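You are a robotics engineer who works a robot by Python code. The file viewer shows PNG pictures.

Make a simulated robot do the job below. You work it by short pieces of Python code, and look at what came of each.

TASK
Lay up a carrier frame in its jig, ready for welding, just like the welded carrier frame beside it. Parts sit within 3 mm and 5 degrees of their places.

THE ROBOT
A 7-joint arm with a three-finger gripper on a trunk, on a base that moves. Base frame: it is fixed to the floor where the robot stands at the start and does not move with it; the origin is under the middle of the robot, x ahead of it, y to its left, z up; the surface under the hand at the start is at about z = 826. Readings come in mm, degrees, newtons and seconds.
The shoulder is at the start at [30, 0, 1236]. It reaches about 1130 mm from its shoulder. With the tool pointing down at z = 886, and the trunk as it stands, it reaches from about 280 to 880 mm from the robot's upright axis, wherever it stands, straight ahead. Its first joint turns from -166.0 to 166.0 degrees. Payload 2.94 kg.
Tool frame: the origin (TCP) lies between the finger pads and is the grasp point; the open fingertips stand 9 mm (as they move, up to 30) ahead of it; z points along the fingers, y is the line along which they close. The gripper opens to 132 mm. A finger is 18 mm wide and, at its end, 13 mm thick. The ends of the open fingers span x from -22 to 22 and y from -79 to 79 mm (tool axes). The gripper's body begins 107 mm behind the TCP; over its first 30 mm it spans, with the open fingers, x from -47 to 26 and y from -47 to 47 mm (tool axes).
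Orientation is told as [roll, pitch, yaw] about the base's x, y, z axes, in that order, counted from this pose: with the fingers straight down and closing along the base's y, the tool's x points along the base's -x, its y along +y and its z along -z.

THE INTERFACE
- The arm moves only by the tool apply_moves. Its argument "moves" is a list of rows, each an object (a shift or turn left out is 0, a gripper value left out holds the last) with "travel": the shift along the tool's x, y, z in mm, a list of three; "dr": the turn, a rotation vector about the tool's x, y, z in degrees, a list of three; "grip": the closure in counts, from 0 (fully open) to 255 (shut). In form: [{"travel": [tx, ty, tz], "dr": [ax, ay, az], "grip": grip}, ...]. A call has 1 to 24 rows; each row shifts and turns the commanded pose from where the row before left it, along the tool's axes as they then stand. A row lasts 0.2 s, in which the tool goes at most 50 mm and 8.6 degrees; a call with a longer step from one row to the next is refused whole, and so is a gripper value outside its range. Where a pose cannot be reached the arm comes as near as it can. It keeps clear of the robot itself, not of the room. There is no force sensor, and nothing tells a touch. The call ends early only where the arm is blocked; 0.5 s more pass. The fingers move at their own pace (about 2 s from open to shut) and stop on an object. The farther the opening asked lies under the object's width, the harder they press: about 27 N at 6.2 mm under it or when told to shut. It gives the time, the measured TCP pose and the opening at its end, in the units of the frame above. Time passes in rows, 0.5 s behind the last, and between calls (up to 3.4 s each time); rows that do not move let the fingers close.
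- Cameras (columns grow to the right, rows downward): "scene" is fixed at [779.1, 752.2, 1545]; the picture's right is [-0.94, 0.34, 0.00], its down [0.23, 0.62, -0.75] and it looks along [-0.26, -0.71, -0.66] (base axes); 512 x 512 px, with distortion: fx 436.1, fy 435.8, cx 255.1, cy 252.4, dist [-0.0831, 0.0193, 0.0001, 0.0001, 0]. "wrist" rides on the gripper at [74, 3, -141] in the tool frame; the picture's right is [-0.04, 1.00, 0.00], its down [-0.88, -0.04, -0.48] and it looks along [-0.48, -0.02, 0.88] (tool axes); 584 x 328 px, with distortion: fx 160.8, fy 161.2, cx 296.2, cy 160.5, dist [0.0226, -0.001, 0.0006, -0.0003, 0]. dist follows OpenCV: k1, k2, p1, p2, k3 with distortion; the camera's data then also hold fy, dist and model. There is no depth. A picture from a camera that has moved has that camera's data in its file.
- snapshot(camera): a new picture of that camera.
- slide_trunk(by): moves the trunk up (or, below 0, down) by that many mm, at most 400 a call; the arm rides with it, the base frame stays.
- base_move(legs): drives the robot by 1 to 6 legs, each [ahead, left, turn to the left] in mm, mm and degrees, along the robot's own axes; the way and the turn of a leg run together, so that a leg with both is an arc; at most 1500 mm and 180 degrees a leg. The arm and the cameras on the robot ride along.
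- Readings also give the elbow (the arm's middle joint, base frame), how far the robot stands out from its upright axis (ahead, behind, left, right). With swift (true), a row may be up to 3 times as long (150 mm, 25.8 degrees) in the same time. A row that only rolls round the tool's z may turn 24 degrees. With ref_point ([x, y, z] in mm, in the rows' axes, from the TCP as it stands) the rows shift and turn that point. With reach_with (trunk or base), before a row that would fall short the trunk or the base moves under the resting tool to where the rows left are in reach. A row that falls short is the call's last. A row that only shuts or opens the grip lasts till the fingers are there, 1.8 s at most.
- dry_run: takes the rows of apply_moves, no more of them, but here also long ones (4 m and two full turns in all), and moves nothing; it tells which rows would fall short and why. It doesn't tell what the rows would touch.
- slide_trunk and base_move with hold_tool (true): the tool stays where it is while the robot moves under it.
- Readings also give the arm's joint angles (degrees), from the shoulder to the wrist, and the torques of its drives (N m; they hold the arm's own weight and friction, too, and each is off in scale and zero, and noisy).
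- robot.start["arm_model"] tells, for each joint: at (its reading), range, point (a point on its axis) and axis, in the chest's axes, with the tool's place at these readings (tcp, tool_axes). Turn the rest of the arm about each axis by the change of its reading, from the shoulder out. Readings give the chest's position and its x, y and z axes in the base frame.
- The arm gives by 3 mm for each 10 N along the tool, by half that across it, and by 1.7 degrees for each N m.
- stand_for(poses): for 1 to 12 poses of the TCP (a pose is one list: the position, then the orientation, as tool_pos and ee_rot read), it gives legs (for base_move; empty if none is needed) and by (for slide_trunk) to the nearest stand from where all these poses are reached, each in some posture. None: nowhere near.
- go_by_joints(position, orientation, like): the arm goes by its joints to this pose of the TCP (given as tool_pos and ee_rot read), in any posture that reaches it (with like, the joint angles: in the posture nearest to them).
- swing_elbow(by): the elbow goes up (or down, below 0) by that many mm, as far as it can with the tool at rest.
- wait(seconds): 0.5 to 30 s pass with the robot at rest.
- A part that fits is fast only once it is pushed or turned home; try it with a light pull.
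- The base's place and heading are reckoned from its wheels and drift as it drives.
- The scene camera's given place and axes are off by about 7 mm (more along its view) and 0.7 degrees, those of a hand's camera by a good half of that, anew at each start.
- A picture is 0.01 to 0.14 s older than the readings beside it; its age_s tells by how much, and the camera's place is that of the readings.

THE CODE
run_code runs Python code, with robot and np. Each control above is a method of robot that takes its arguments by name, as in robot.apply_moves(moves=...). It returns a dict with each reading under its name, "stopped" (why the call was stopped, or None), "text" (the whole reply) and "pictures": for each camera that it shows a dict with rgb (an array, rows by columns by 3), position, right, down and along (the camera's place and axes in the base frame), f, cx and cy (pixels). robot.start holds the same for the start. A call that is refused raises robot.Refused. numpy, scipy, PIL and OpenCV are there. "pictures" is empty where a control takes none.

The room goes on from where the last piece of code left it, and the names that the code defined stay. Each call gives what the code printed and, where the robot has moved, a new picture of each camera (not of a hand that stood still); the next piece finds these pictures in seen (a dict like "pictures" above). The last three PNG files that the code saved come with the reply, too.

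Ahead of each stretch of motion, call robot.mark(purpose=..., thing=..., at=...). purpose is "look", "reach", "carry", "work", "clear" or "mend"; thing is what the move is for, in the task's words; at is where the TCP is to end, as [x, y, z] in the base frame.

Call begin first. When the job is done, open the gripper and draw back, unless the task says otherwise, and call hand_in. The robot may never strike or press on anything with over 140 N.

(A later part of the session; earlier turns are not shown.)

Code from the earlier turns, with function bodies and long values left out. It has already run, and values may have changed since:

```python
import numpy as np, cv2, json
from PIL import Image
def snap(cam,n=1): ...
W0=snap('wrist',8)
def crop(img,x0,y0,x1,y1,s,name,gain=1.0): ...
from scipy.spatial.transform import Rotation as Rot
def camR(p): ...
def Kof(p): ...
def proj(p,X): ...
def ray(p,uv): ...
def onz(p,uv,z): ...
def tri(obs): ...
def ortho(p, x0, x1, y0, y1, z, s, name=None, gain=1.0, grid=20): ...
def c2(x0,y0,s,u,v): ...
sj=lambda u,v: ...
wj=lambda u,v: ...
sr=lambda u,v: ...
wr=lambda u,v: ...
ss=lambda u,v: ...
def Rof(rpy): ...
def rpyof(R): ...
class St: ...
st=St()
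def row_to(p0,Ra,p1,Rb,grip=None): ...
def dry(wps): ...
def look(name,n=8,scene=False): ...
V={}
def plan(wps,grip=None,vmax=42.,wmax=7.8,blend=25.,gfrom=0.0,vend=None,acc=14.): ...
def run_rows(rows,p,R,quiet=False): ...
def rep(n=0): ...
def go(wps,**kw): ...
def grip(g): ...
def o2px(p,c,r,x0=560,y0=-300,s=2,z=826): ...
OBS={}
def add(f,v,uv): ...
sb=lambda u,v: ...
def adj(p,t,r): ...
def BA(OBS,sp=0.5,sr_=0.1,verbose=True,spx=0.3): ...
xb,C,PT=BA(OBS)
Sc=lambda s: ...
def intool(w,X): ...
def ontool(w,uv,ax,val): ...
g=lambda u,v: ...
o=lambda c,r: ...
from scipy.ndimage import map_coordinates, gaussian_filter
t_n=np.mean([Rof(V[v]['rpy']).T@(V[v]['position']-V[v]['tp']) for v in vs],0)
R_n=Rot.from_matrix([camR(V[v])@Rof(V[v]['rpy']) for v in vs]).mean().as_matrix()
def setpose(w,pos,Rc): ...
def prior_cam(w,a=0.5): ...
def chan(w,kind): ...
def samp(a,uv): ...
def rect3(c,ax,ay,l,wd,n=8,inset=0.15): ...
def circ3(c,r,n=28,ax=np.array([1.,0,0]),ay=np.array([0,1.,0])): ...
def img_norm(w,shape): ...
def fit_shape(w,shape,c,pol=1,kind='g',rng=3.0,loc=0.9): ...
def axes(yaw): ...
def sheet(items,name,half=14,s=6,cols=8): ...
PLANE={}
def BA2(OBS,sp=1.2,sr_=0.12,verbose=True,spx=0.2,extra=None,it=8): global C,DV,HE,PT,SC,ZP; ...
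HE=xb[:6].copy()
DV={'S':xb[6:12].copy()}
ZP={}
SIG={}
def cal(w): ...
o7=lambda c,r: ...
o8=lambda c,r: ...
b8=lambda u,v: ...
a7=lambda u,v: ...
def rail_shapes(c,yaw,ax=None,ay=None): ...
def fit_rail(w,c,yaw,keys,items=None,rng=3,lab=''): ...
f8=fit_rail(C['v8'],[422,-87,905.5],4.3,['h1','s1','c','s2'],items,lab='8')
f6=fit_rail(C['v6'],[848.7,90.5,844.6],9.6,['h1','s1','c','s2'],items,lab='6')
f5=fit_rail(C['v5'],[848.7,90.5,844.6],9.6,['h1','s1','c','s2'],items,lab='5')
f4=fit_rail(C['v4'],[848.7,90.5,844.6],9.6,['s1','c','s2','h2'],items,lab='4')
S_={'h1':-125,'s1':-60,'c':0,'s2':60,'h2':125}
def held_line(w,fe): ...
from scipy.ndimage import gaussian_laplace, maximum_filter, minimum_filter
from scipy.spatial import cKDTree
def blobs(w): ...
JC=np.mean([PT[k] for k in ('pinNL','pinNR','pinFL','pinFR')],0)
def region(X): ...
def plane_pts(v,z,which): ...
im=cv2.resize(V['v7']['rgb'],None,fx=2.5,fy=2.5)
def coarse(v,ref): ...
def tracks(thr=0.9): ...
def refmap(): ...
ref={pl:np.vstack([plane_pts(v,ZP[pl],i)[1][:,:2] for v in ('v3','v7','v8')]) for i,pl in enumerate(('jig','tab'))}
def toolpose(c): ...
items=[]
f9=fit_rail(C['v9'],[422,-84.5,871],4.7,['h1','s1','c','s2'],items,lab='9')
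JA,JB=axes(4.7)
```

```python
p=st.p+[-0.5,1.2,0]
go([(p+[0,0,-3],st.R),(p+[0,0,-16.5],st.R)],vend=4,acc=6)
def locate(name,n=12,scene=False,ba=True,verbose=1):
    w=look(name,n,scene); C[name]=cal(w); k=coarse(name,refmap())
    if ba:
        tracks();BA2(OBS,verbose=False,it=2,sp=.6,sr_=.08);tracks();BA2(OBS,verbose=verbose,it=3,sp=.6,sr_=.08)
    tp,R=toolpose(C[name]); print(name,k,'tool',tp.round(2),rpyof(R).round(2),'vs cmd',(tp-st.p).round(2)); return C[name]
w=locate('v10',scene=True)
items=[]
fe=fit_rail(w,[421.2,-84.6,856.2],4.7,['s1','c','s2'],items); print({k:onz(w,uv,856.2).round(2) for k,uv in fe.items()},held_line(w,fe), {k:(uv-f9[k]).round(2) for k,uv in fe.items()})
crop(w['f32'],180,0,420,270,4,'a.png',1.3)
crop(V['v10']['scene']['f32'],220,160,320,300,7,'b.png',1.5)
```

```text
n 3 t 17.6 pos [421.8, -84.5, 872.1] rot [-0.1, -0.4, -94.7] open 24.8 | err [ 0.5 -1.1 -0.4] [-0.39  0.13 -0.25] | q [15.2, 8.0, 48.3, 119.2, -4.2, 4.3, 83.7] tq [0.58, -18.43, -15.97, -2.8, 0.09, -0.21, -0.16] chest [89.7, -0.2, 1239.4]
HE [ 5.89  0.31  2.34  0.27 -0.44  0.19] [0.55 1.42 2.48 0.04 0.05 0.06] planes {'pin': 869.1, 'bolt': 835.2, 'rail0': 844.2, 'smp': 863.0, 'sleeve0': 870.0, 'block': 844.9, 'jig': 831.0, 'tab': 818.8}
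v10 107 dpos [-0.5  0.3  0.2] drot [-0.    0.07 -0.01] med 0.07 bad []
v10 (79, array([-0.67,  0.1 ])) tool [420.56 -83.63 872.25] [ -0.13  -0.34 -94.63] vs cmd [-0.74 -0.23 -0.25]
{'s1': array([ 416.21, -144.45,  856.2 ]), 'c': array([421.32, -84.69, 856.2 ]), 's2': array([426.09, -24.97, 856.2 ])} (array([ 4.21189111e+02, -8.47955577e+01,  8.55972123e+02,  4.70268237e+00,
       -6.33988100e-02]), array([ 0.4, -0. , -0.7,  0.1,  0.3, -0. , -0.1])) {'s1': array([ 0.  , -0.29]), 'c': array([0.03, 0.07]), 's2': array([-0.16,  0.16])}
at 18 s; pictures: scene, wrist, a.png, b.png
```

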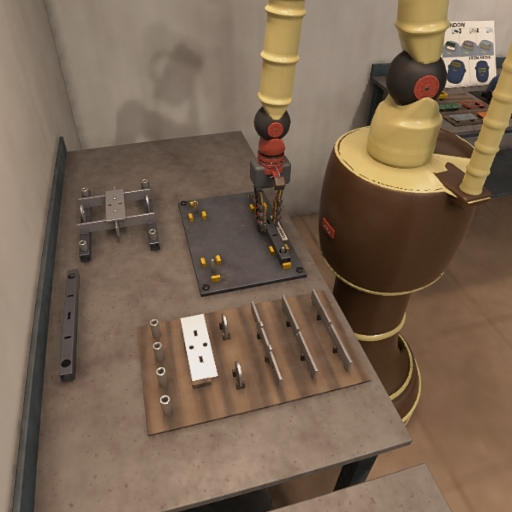

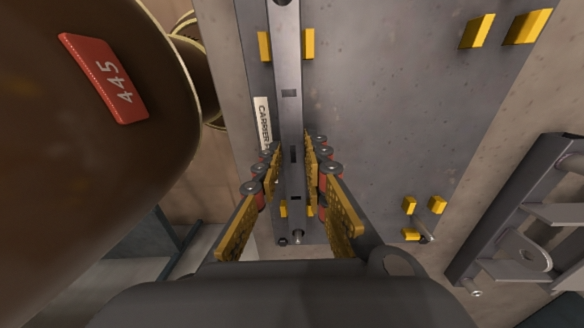

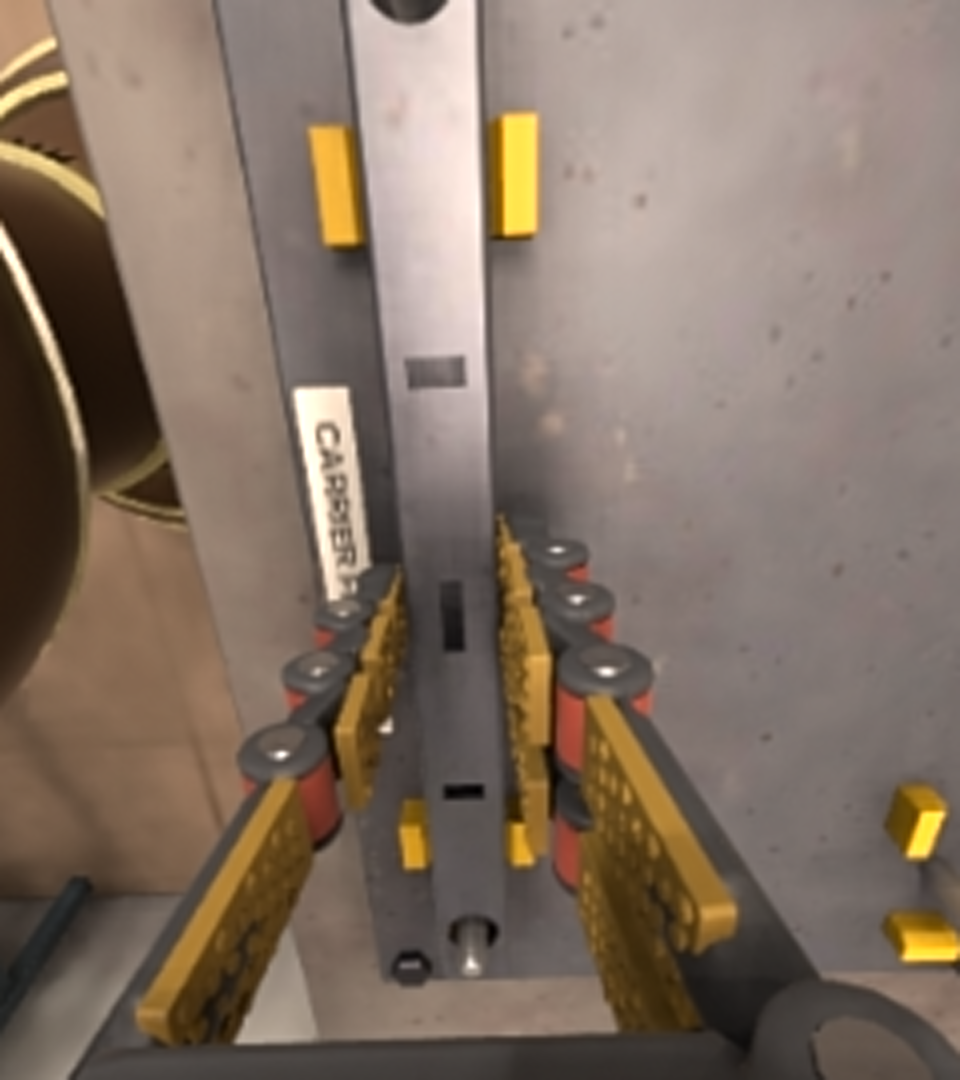

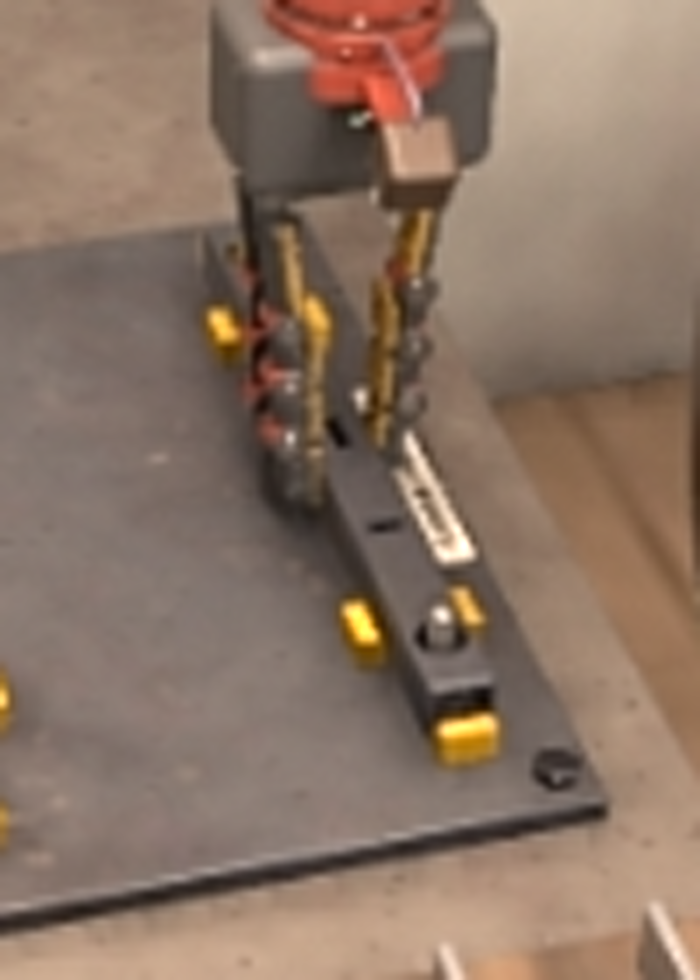

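```python
print('strip foot',onz(C['v5'],np.array([[455,5],[425,125],[393,250]]),819).round(0))
X=[onz(C['v3'],np.array([[410,5],[395,120],[383,200]]),z).round(0) for z in (860,880,900)];print(X)
print({k:PT[k].round(1) for k in PT if k[:2]=='r2'})
robot.mark(purpose='clear',thing='first rail',at=[421,-84,945])
grip(165)
robot.mark(purpose='reach',thing='second rail',at=[939.5,67,859])
go([([421.3,-83.4,945],[0,0,-94.5]),([938,66,945],[0,0,-95.1])],blend=50)
w=locate('v11',scene=True)
crop(w['f32'],0,0,584,328,3,'a.png',1.2)
```

```text
strip foot [[1004.  179.  819.]
 [ 997.   81.  819.]
 [ 976. -140.  819.]]
[array([[1010.,  244.,  860.],
       [1004.,  120.,  860.],
       [ 992.,  -31.,  860.]]), array([[999., 241., 880.],
       [993., 128., 880.],
       [982., -10., 880.]]), array([[988., 238., 900.],
       [983., 136., 900.],
       [973.,  10., 900.]])]
{'r2h1': array([929.2, -57.8, 844.2]), 'r2h2': array([953.6, 190.7, 844.2]), 'r2s1': array([935.7,   6.3, 844.2]), 'r2c': array([941.4,  66.7, 844.2]), 'r2s2': array([947.3, 126.2, 844.2])}
n 1 t 18.6 pos [421.8, -84.1, 871.7] rot [0.0, 0.1, -94.7] open 46.5 | err [ 0.5 -0.7 -0.8] [ 0.1  -0.01 -0.25] | q [15.5, 8.2, 48.3, 119.2, 1.6, 4.2, 77.6] tq [1.3, -18.51, -14.56, -2.09, 0.08, 0.01, -0.05] chest [89.6, -0.4, 1239.4]
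n 17 t 23.1 pos [938.4, 65.8, 942.7] rot [-0.1, 0.0, -95.1] open 46.5 | err [ 0.4 -0.2 -2.3] [ 0.01  0.1  -0.  ] | q [-4.5, 64.0, 9.5, 42.2, 0.1, 63.9, 99.5] tq [1.57, -42.65, -27.0, -13.04, 0.06, -0.16, -0.02] chest [93.3, 1.4, 1238.9]
HE [ 5.93  0.4   2.41  0.29 -0.45  0.19] [0.55 1.42 2.48 0.04 0.04 0.05] planes {'pin': 869.1, 'bolt': 835.2, 'rail0': 844.1, 'smp': 863.0, 'sleeve0': 869.9, 'block': 844.9, 'jig': 831.0, 'tab': 818.8}
v11 96 dpos [0.  0.4 0.3] drot [0.05 0.   0.06] med 0.12 bad []
v11 (68, array([-0.1 ,  0.42])) tool [937.88  66.17 943.81] [-1.600e-01  2.000e-02 -9.498e+01] vs cmd [-0.12  0.17 -1.19]
at 23 s; pictures: scene, wrist, a.png
```

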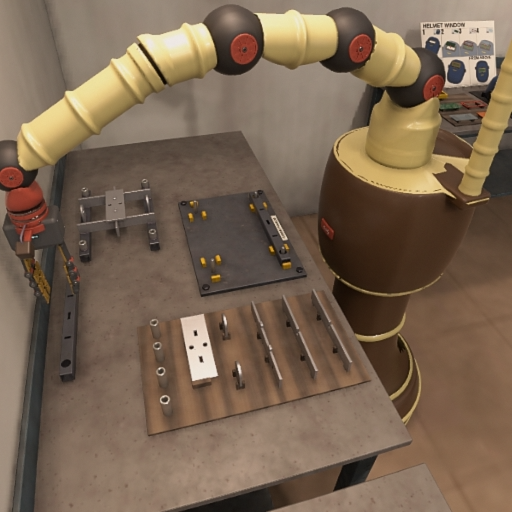

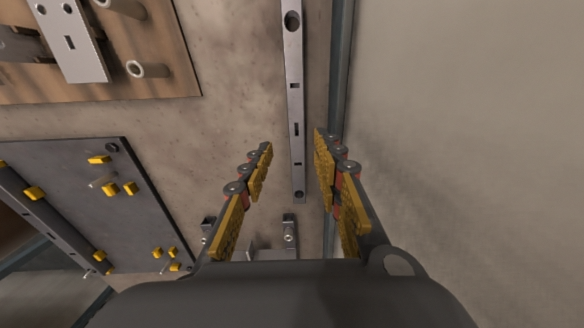

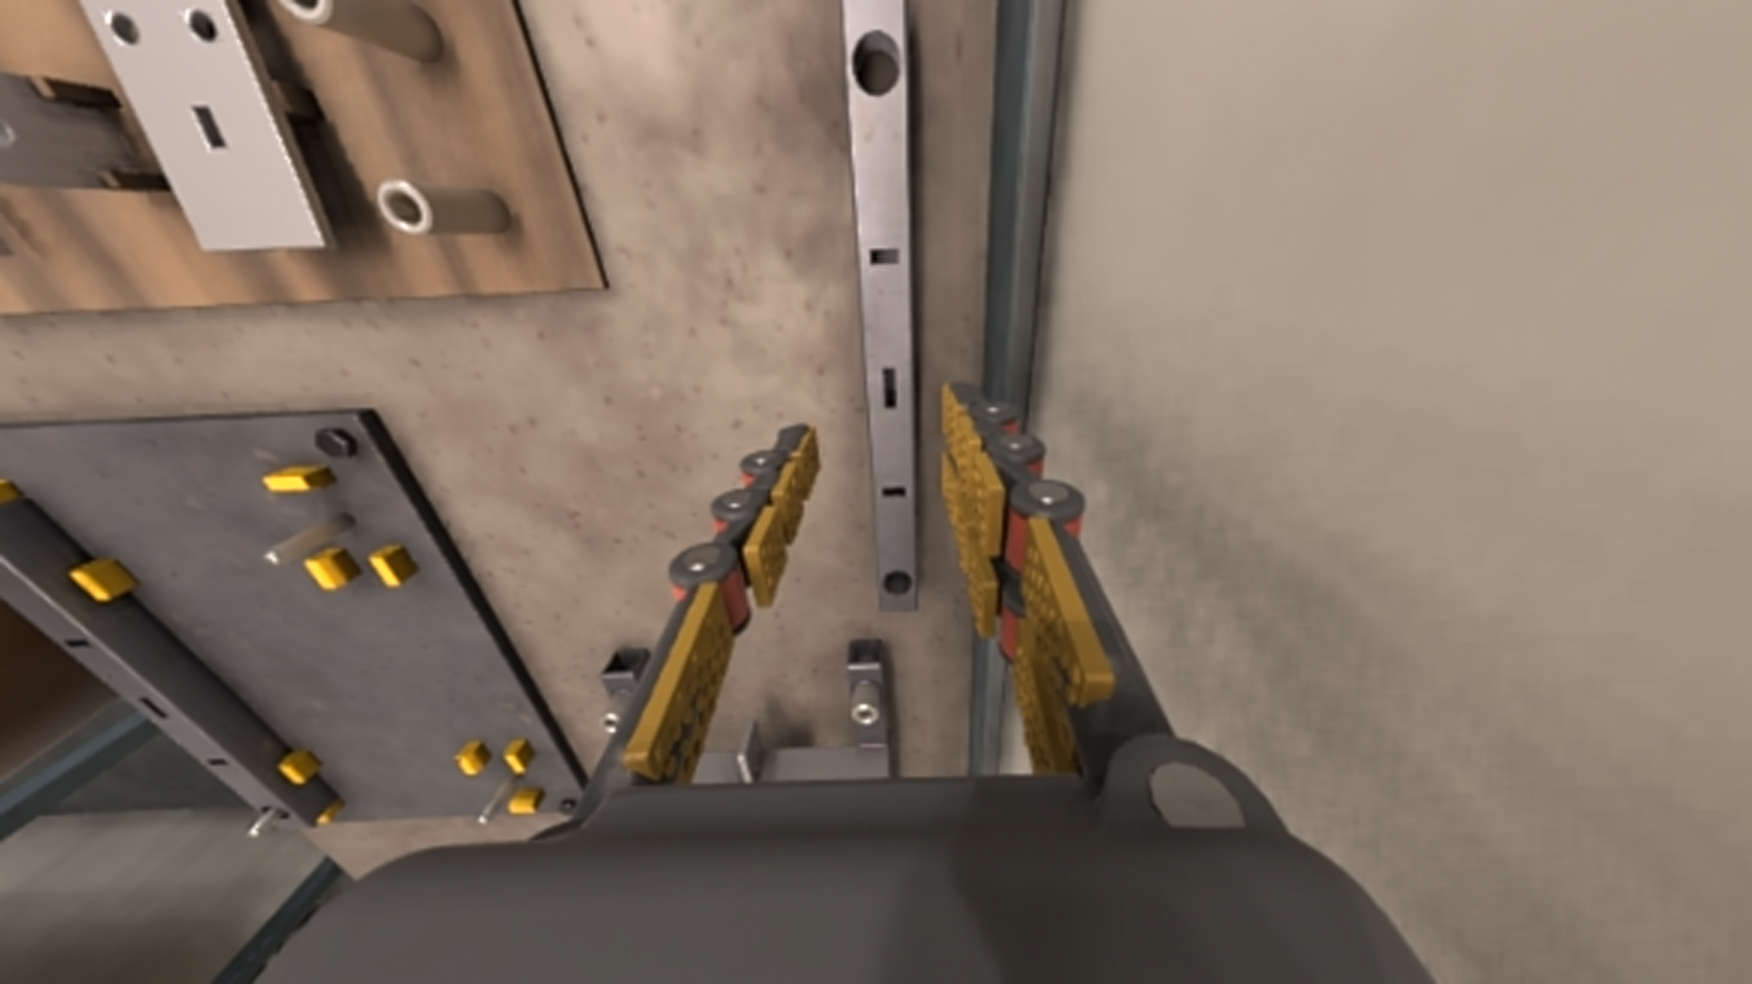

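```python
items=[]
fe=fit_rail(w,[941.4,66.5,844.1],5.6,['h1','s1','c','s2','h2'],items)
P=np.array([onz(w,uv,844.1) for uv in fe.values()]);print(P.round(1))
co=np.linalg.lstsq(np.c_[np.ones(5),[S_[k] for k in fe]],P[:,:2],rcond=None)[0];yw=np.degrees(np.arctan2(co[1,0],co[1,1]));print(co,yw)
for k,uv in fe.items(): add('r2'+k,'v11',uv)
c=co[0]+[-0.4,0.3]
go([([c[0],c[1],915],[0,0,-90-yw-.1]),([c[0],c[1],860.5],[0,0,-90-yw-.1])],vend=8)
w=locate('v12',scene=True)
fe=fit_rail(w,[941.4,66.5,844.1],5.6,['s1','c','s2'],items); print({k:onz(w,uv,844.1).round(2) for k,uv in fe.items()})
sheet(items,'a.png')
```

```text
[[929.3 -58.1 844.1]
 [935.9   6.7 844.1]
 [941.8  66.1 844.1]
 [947.8 125.8 844.1]
 [954.1 190.6 844.1]]
[[9.41787378e+02 6.62099400e+01]
 [9.90612132e-02 9.94352111e-01]] 5.689255494306092
n 5 t 24.6 pos [939.6, 65.2, 859.0] rot [-0.2, -0.1, -95.6] open 46.5 | err [-1.8 -1.3 -1.5] [-0.08  0.21  0.19] | q [-4.4, 72.2, 9.5, 37.5, 0.0, 60.6, 100.0] tq [0.71, -43.49, -26.0, -12.09, 0.06, -0.24, -0.11] chest [93.4, 1.3, 1238.9]
HE [ 5.95  0.34  2.44  0.3  -0.46  0.19] [0.54 1.42 2.47 0.04 0.04 0.05] planes {'pin': 869.2, 'bolt': 835.2, 'rail0': 844.0, 'smp': 863.0, 'sleeve0': 869.9, 'block': 845.0, 'jig': 831.0, 'tab': 818.9}
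v12 120 dpos [ 0.6  0.5 -0.3] drot [0.07 0.04 0.06] med 0.13 bad []
v12 (79, array([1.11, 0.88])) tool [940.48  65.25 858.49] [-2.600e-01 -5.000e-02 -9.551e+01] vs cmd [-0.9  -1.26 -2.01]
{'s1': array([935.45,   6.53, 844.1 ]), 'c': array([941.45,  66.18, 844.1 ]), 's2': array([947.55, 125.64, 844.1 ])}
at 25 s; pictures: scene, wrist, a.png
```

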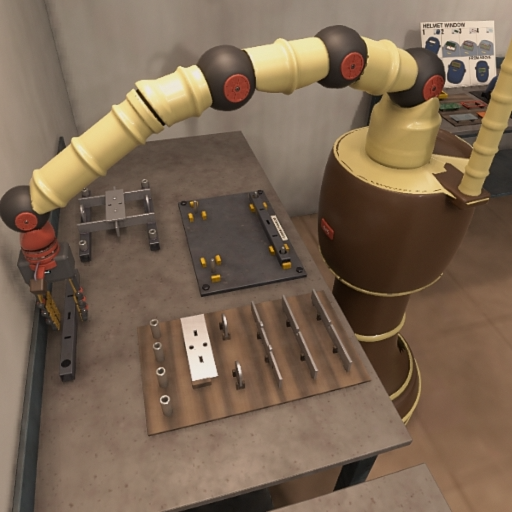

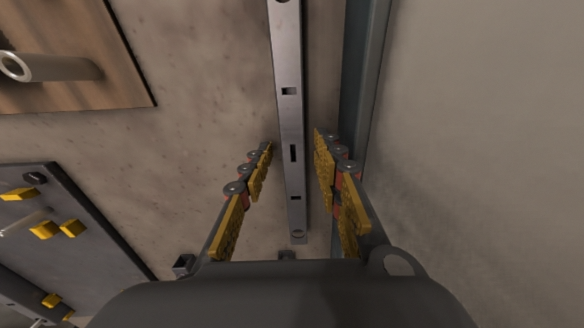

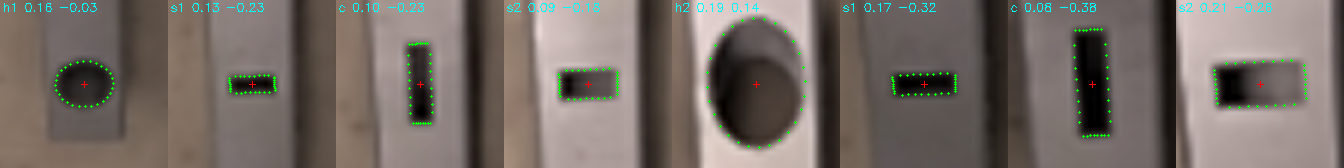

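```python
grip(235)
robot.mark(purpose='carry',thing='second rail',at=[595.3,-99.7,872])
go([([st.p[0]-2,st.p[1],945],st.R),([620,-88,945],[0,0,-94.7]),([595.5,-99.7,921],[0,0,-94.6])],blend=40)
w=locate('v13',scene=True)
items=[]
fe=fit_rail(w,[595.5,-99,904.5],4.7,['h1','s1','c','s2'],items); x,r=held_line(w,fe); tp,R=toolpose(w); print(x.round(2),r,((x[:3]-tp)@R).round(2))
crop(w['f32'],180,0,420,270,4,'a.png',1.3)
ortho(w,380,640,-290,100,845,3.5,'b.png',1.3,10)
```

```text
n 1 t 26.2 pos [940.1, 65.5, 858.8] rot [-0.4, -0.1, -96.1] open 24.9 | err [-1.3 -1.  -1.7] [-0.06  0.41 -0.31] | q [-4.5, 72.4, 9.4, 37.3, 0.0, 60.8, 100.5] tq [0.97, -43.18, -26.7, -12.29, -0.21, 0.19, 0.09] chest [93.6, 1.4, 1238.9]
n 13 t 29.9 pos [595.9, -98.9, 920.7] rot [0.0, 0.0, -94.6] open 24.9 | err [ 0.4  0.8 -0.3] [0. 0. 0.] | q [11.8, 17.0, 37.9, 99.9, 0.1, 25.0, 82.7] tq [0.76, -27.32, -21.38, -7.58, -0.01, -0.21, -0.05] chest [90.8, 0.4, 1238.3]
HE [ 5.95  0.54  2.43  0.3  -0.46  0.2 ] [0.53 1.41 2.47 0.03 0.04 0.05] planes {'pin': 869.4, 'bolt': 835.4, 'rail0': 844.2, 'smp': 863.2, 'sleeve0': 870.1, 'block': 845.2, 'jig': 831.2, 'tab': 819.1}
v13 136 dpos [-0.6 -1.1 -0.2] drot [-0.02 -0.    0.03] med 0.1 bad []
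v13 (110, array([-0.78, -1.3 ])) tool [595.18 -99.7  921.05] [-4.000e-02 -0.000e+00 -9.456e+01] vs cmd [-0.32  0.    0.05]
[ 5.9604e+02 -9.9420e+01  9.0667e+02  4.4100e+00  6.9000e-01] [-0.2  0.6  0.3 -1.2 -0.1  0.8 -0.  -0.1  0.7] [ 0.34  0.84 14.37]
at 30 s; pictures: scene, wrist, a.png, b.png
```

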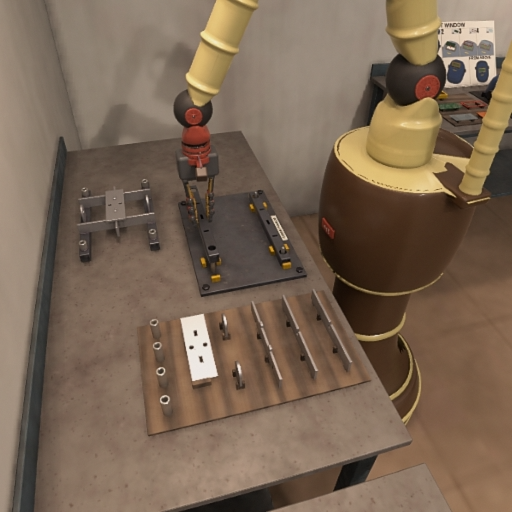

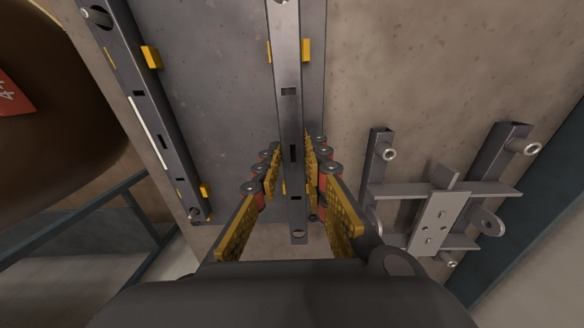

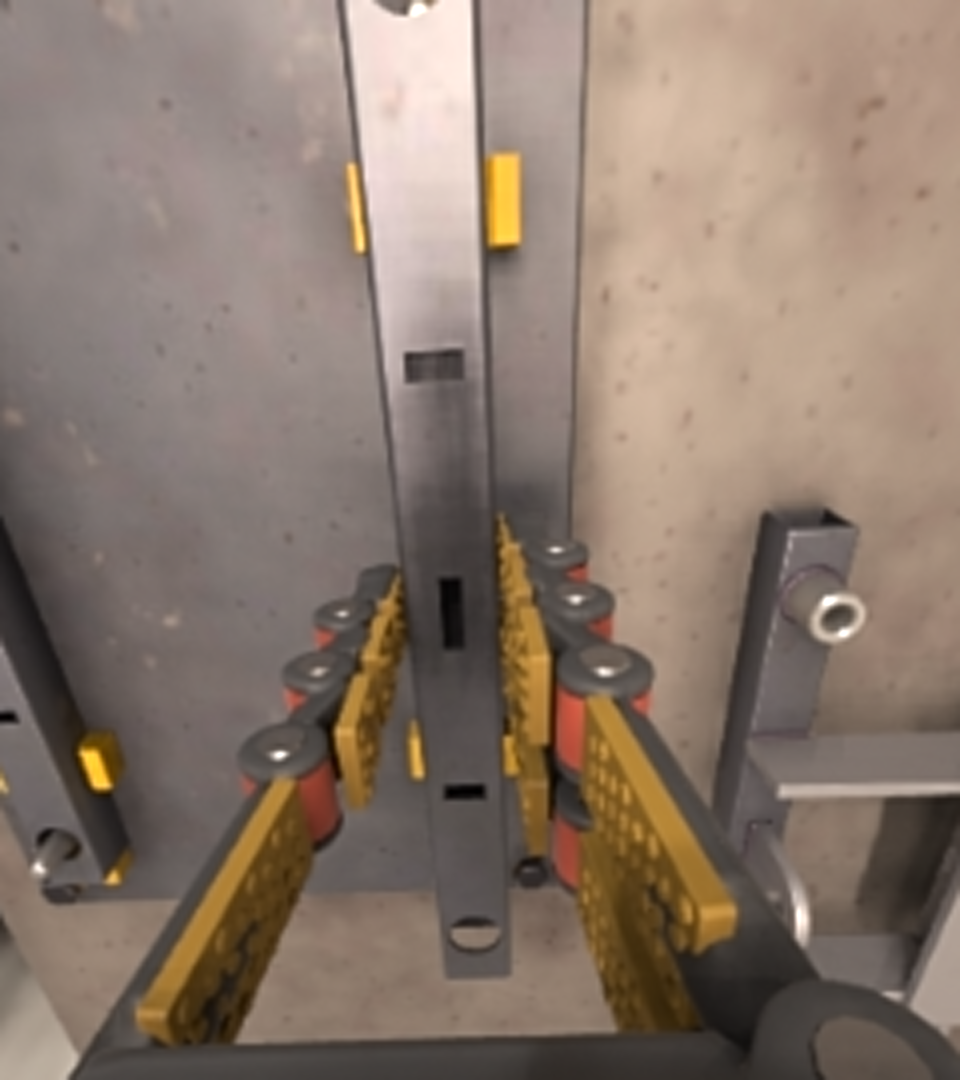

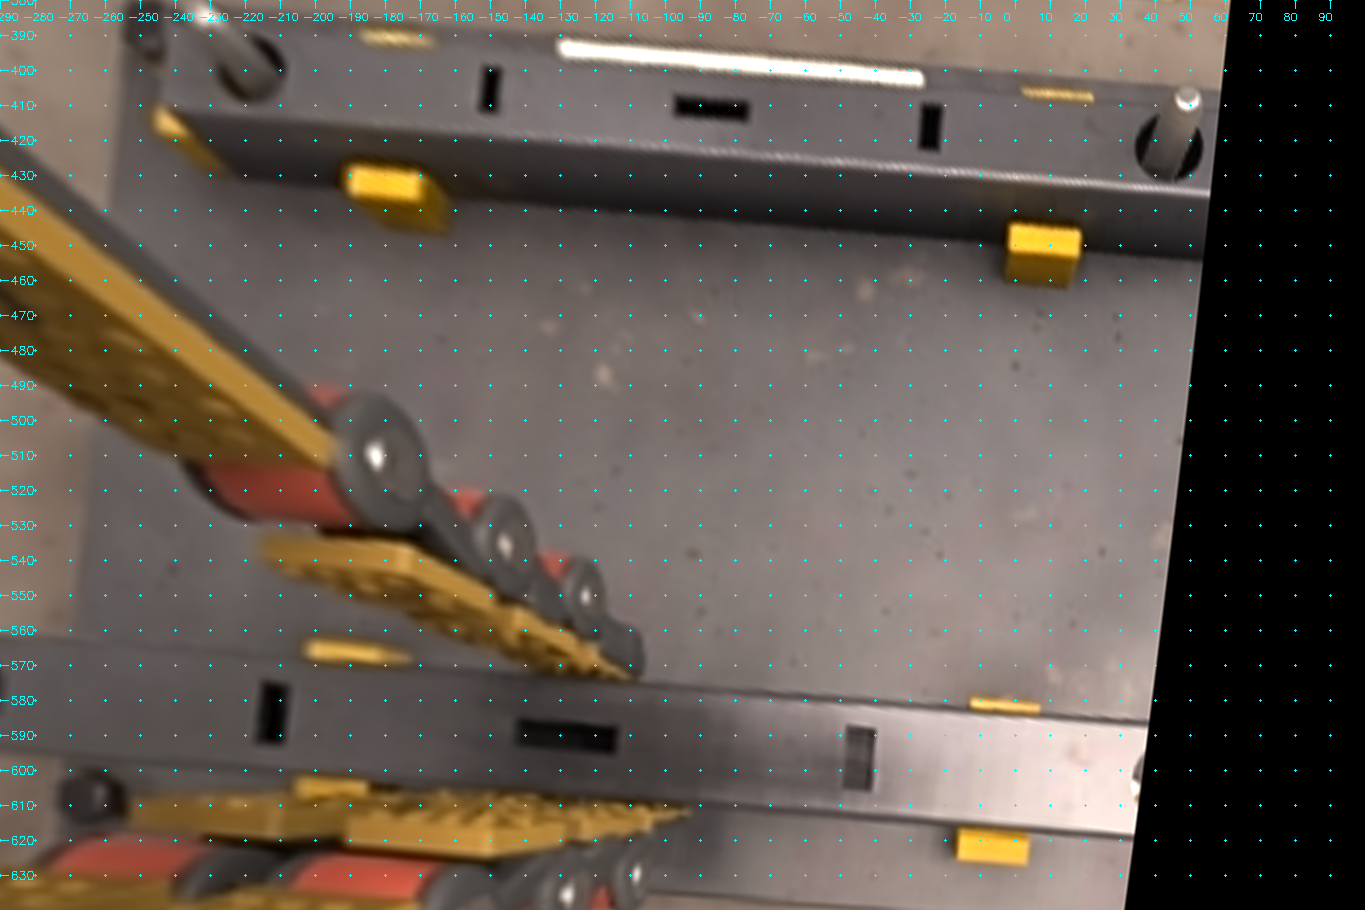

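```python
fe1=fit_rail(w,[421.2,-84.6,856.2],4.7,['s1','c','s2']); print({k:onz(w,uv,856.3).round(2) for k,uv in fe1.items()})
for k,uv in fe1.items(): add('RN'+k,'v13',uv); PLANE['RN'+k]='rail1'
fe1=fit_rail(C['v11'],[421.2,-84.6,856.2],4.7,['s1','c','s2'],rng=1.5)
for k,uv in fe1.items(): add('RN'+k,'v11',uv)
BA2(OBS,verbose=1,it=3,sp=.6,sr_=.08); w=C['v13']
print({k:PT[k].round(2) for k in PT if k[:2]=='RN'})
def jigframe():
    pr=[('pinNL','pinFR'),('pinNR','pinFL'),('bNL1','bFR2'),('bNL2','bFR1'),('bNR1','bFL2'),('bNR2','bFL1'),('bNLe','bFRe')]
    cs=np.array([(PT[a]+PT[b])[:2]/2 for a,b in pr])
    d=sum(PT[a]-PT[b] for a,b in [('pinNL','pinNR'),('pinFL','pinFR'),('bNL1','bNR1'),('bNL2','bNR2'),('bFL1','bFR1'),('bFL2','bFR2'),('bFLe','bFRe')])
    yw=np.degrees(np.arctan2(d[0],d[1])); a,b=axes(yw)
    gap=np.mean([(PT[f.replace('N','F')]-PT[f])@b for f in ('pinNL','pinNR','bNL1','bNL2','bNR1','bNR2')])
    return cs.mean(0),yw,gap,cs.std(0)
jc,jy,gap,sd=jigframe(); print(jc,jy,gap,sd); JA,JB=axes(jy)
tN=jc-JB[:2]*gap/2; tF=jc+JB[:2]*gap/2; print(tN,tF)
x,r=held_line(w,fe); d=tF-x[:2]; print(d,x[3]-jy)
p=st.p+np.r_[d,0]; yaw=rpyof(st.R)[2]+(x[3]-jy)
go([(p+[0,0,-5],[0,0,yaw]),(p+[0,0,-36],[0,0,yaw])],vend=7,acc=9)
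w=locate('v14')
fe=fit_rail(w,[595.5,-99,869.5],4.7,['s1','c','s2']); tp,R=toolpose(w); print({k:onz(w,uv,tp[2]-14.7).round(2) for k,uv in fe.items()})
```

```text
{'s1': array([ 416.59, -143.47,  856.3 ]), 'c': array([421.66, -83.57, 856.3 ]), 's2': array([426.6 , -24.34, 856.3 ])}
HE [ 5.95  0.53  2.43  0.3  -0.46  0.2 ] [0.53 1.41 2.47 0.03 0.04 0.05] planes {'pin': 869.4, 'bolt': 835.4, 'rail0': 844.2, 'smp': 863.2, 'sleeve0': 870.1, 'block': 845.2, 'jig': 831.2, 'tab': 819.1, 'rail1': 855.9}
v13 139 dpos [-0.6 -1.1 -0.2] drot [-0.02 -0.01  0.03] med 0.1 bad []
{'RNs1': array([ 416.21, -143.6 ,  855.91]), 'RNc': array([421.26, -83.76, 855.91]), 'RNs2': array([426.28, -24.31, 855.91])}
[508.48104856 -91.65454257] 4.824744464763077 174.87308333083377 [0.28002819 0.25043441]
[421.35432707 -84.30041303] [595.60777005 -99.00867212]
[-0.42584494  0.41088721] -0.4115193776073367
n 4 t 31.2 pos [594.7, -98.6, 884.6] rot [0.0, 0.0, -95.1] open 24.8 | err [-0.4  0.7 -0.4] [-0.   -0.   -0.09] | q [11.8, 20.5, 39.7, 98.1, 0.1, 21.4, 83.2] tq [0.69, -28.2, -21.5, -6.73, 0.13, -0.06, -0.07] chest [91.0, 0.5, 1238.3]
HE [ 5.91  0.51  2.44  0.3  -0.46  0.19] [0.53 1.41 2.47 0.03 0.04 0.05] planes {'pin': 869.4, 'bolt': 835.4, 'rail0': 844.2, 'smp': 863.2, 'sleeve0': 870.1, 'block': 845.2, 'jig': 831.3, 'tab': 819.1, 'rail1': 855.9}
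v14 153 dpos [-0.3  0.5 -0.5] drot [-0.   -0.01  0.03] med 0.1 bad []
v14 (118, array([-0.38,  0.71])) tool [594.5  -98.53 884.34] [-3.000e-02 -3.000e-02 -9.503e+01] vs cmd [-0.58  0.76 -0.66]
{'s1': array([ 590.18, -157.92,  869.64]), 'c': array([595.36, -98.26, 869.64]), 's2': array([600.39, -38.52, 869.64])}
at 31 s; pictures: scene, wrist
```

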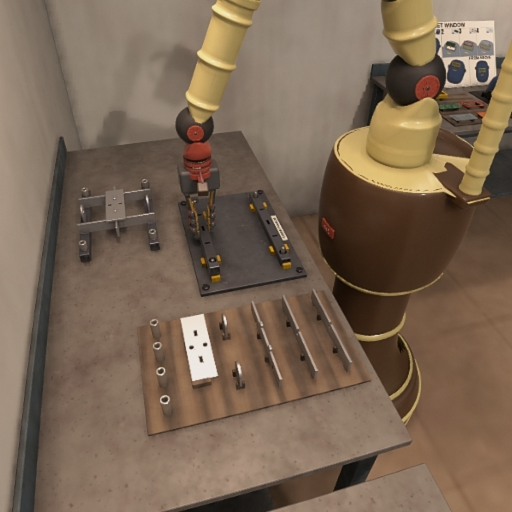

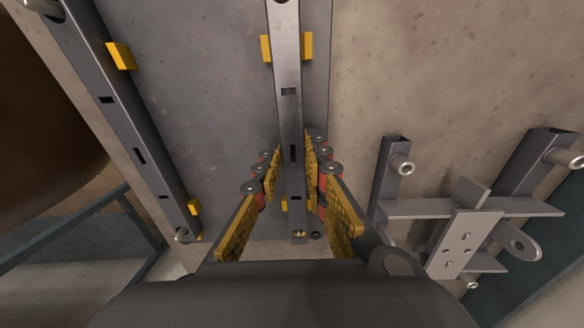

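```python
p=st.p+[0.25,-0.5,0]
go([(p+[0,0,-3],st.R),(p+[0,0,-14.6],st.R)],vend=4,acc=6)
w=locate('v15',scene=True)
fe=fit_rail(w,[595.5,-99,856],4.8,['s1','c','s2']); print({k:onz(w,uv,855.9).round(2) for k,uv in fe.items()})
fe1=fit_rail(w,[421.2,-84.0,856.],4.7,['s1','c','s2']); print({k:onz(w,uv,855.9).round(2) for k,uv in fe1.items()})
crop(V['v14']['f32'],360,110,584,300,6,'a.png',1.4)
crop(V['v13']['f32'],350,110,560,280,6,'b.png',1.4)
```

```text
n 3 t 31.9 pos [596.3, -99.7, 870.9] rot [-0.1, 0.0, -95.1] open 24.8 | err [1.  0.1 0.5] [ 0.01  0.1  -0.09] | q [11.8, 22.1, 40.2, 97.0, 0.1, 20.4, 83.1] tq [-0.09, -26.61, -20.66, -6.66, 0.18, -0.09, 0.25] chest [91.0, 0.4, 1238.3]
HE [ 5.86  0.5   2.42  0.29 -0.45  0.19] [0.52 1.41 2.47 0.03 0.03 0.05] planes {'pin': 869.4, 'bolt': 835.4, 'rail0': 844.2, 'smp': 863.2, 'sleeve0': 870.1, 'block': 845.2, 'jig': 831.2, 'tab': 819.1, 'rail1': 855.9}
v15 156 dpos [-0.4 -0.1  0.5] drot [-0.    0.01 -0.01] med 0.11 bad []
v15 (127, array([-0.34, -0.28])) tool [594.87 -99.21 871.48] [-1.600e-01 -4.000e-02 -9.505e+01] vs cmd [-0.46  0.58  1.08]
{'s1': array([ 590.36, -159.36,  855.9 ]), 'c': array([595.58, -99.32, 855.9 ]), 's2': array([600.65, -39.27, 855.9 ])}
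{'s1': array([ 416.28, -143.67,  855.9 ]), 'c': array([421.14, -84.07, 855.9 ]), 's2': array([426.17, -24.32, 855.9 ])}
at 32 s; pictures: scene, wrist, a.png, b.png
```

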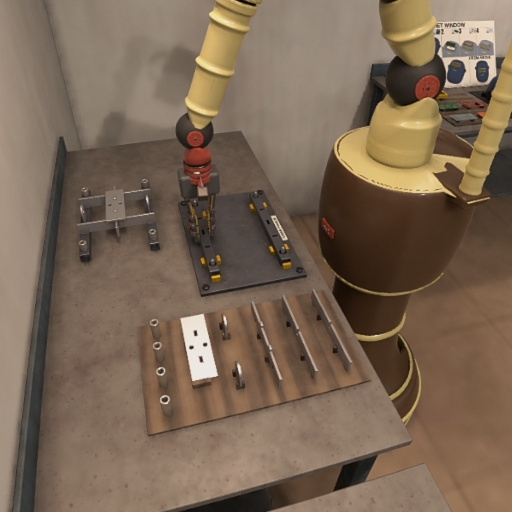

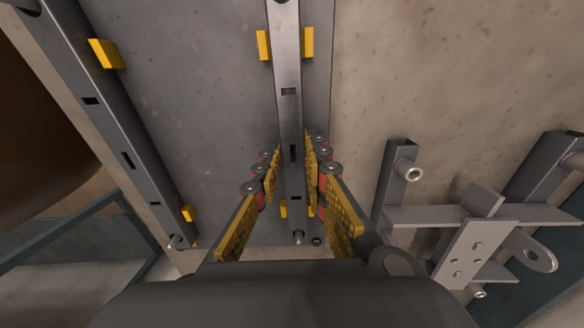

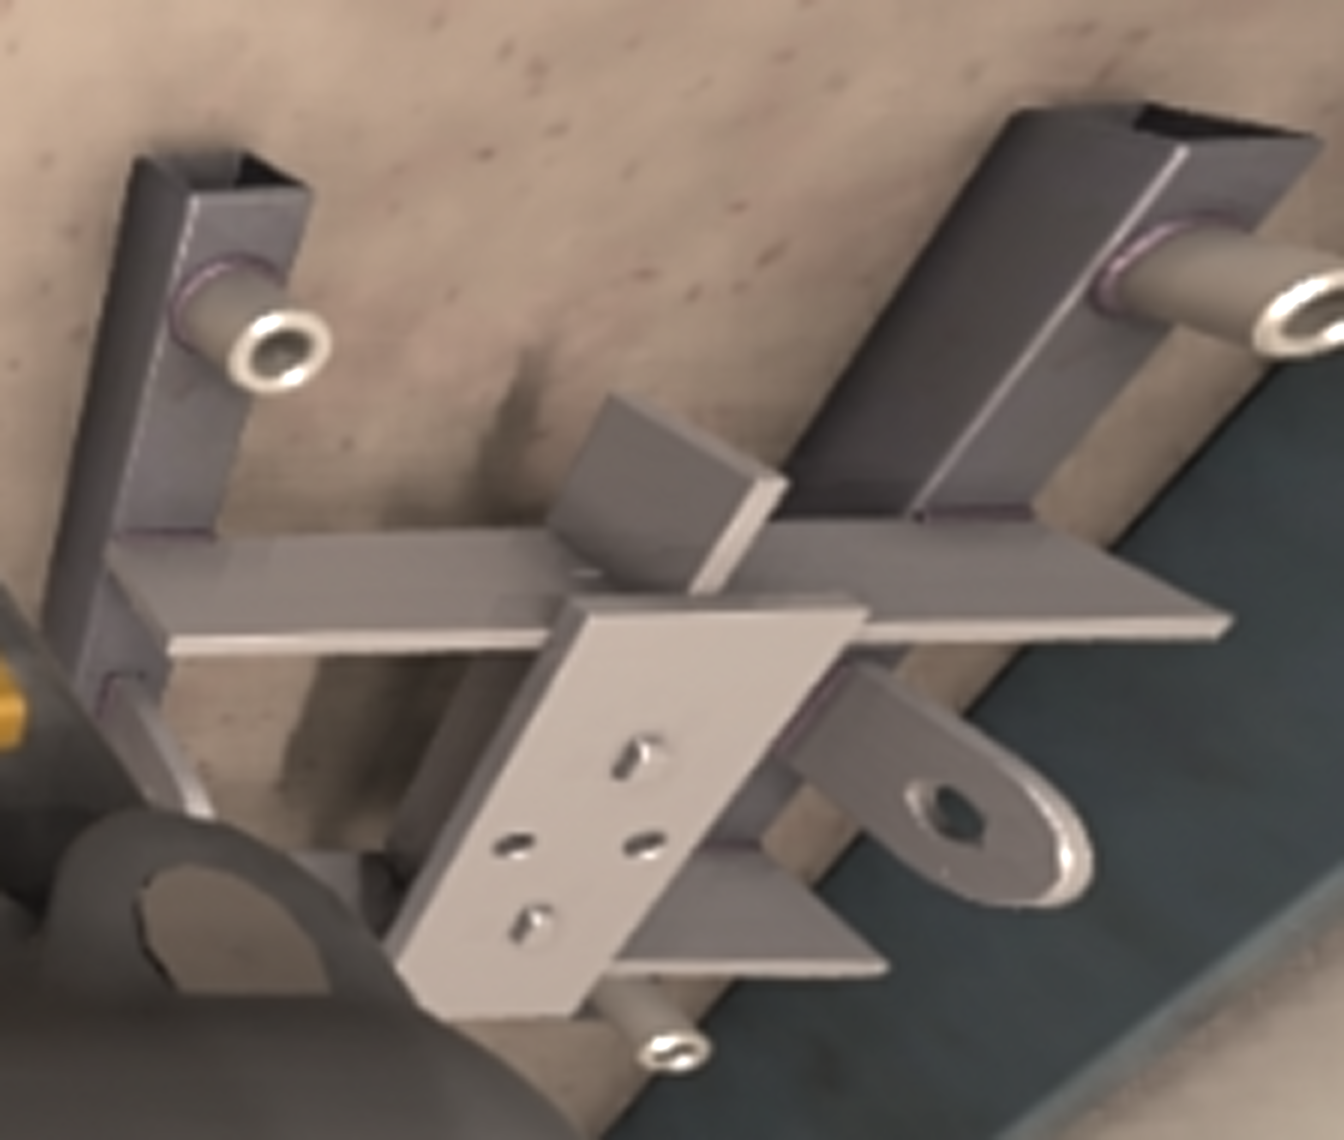

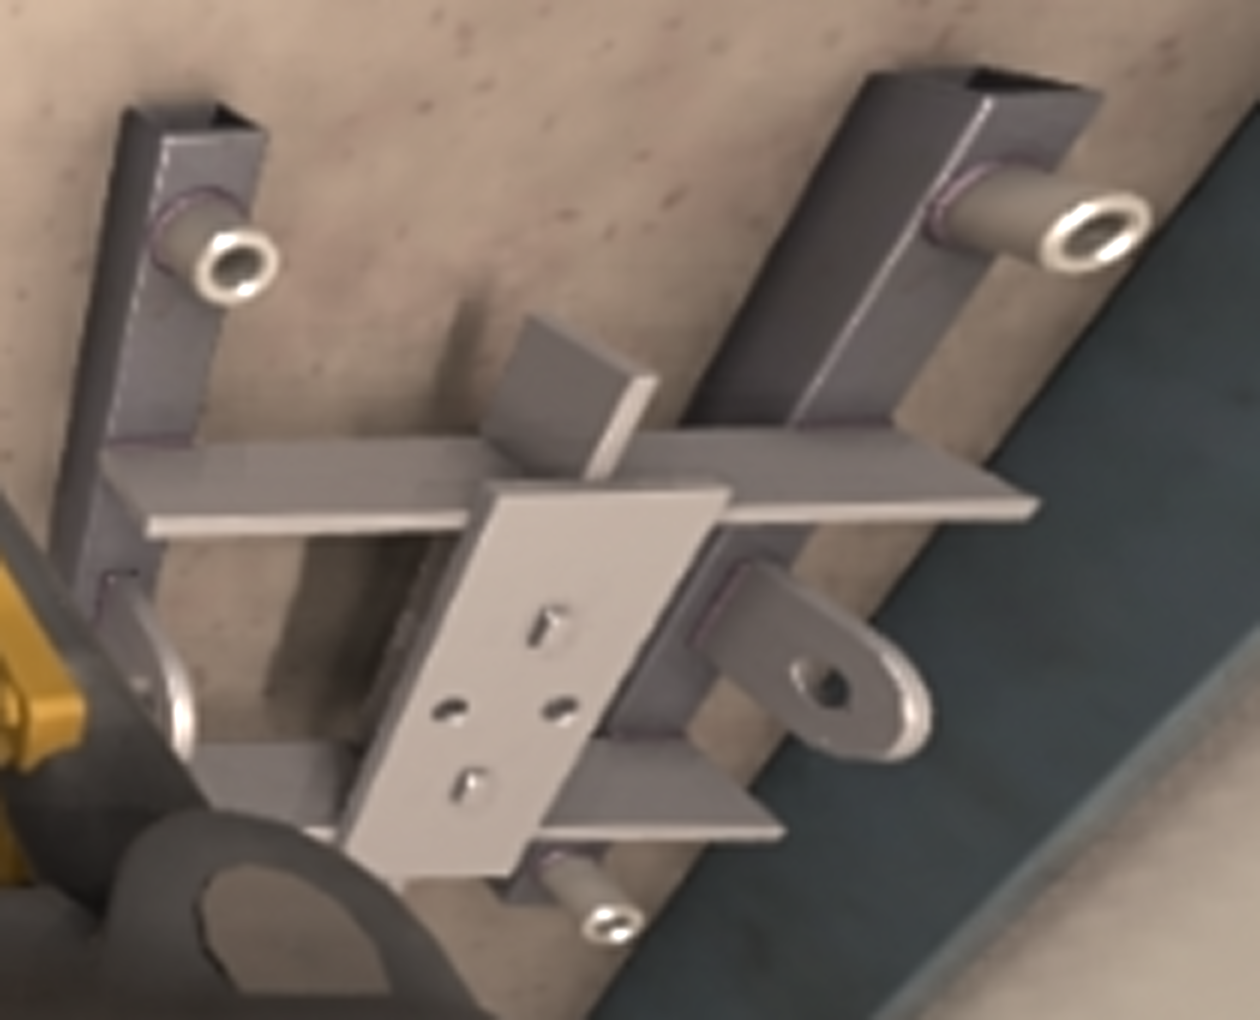

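```python
a14=lambda u,v:c2(360,110,6,u,v); a13=lambda u,v:c2(350,110,6,u,v)
for nm,p14,p13,p8 in [('xp1 near end',(171,646),(149,526),(558,568)),('xp1 far end',(1226,626),(1035,509),None),('xp2 far end',(884,967),(782,831),None),('spine end top',(774,481),(646,377),None),('spine end bot',(612,396),(531,317),(971,342)),
  ('top c1',(589,614),(498,492),(1000,535)),('top c2',(868,609),(731,489),None),('tph1',(514,845),(451,710),(826,765)),('tph2',(646,845),(561,710),(953,765)),('lug hole',(944,810),(820,684),None),('sleeve',(280,351),(236,266),(742,287))]:
    ob=[(C['v14'],a14(*p14)),(C['v13'],a13(*p13))]+([(C['v8'],b8(*p8))] if p8 else [])
    X,e=tri(ob); print(nm,X.round(1),round(X[2]-ZP['tab'],1),e)
ortho(C['w0'],380,680,130,420,870,4,'a.png',1.0,10)
ortho(C['S'],380,680,130,420,870,4,'b.png',1.3,10)
```

```text
xp1 near end [ 702.5 -201.5  873.5] 54.4 [array([-0. , -0.1]), array([-0. ,  0.2]), array([ 0., -0.])]
xp1 far end [ 903.  -219.3  873.3] 54.1 [array([-0.1,  0. ]), array([ 0.1, -0. ])]
xp2 far end [ 891.9 -338.2  873.4] 54.3 [array([ 0.1, -0. ]), array([-0.1,  0. ])]
spine end top [ 804.1 -169.7  874.8] 55.7 [array([-0.,  0.]), array([ 0., -0.])]
spine end bot [ 802.3 -170.4  845.1] 26.0 [array([ 0.2, -0.1]), array([-0.1, -0.3]), array([0. , 0.4])]
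top c1 [ 777.1 -195.4  879.3] 60.2 [array([ 0.1, -0. ]), array([0. , 0.3]), array([-0.1, -0.3])]
top c2 [ 827.5 -200.2  879. ] 59.9 [array([ 0.1, -0. ]), array([-0.1,  0. ])]
tph1 [ 783.  -268.8  879.2] 60.1 [array([ 0.2, -0. ]), array([-0.1,  0.1]), array([-0., -0.])]
tph2 [ 810.5 -270.9  879.6] 60.5 [array([-0.1,  0. ]), array([ 0.1, -0. ]), array([0., 0.])]
lug hole [ 884.2 -280.2  869.9] 50.7 [array([-0.2,  0.1]), array([ 0.1, -0.1])]
sleeve [ 719.5 -137.1  863.4] 44.3 [array([ 0., -0.]), array([-0., -0.]), array([-0.,  0.])]
at 32 s; pictures: a.png, b.png
```

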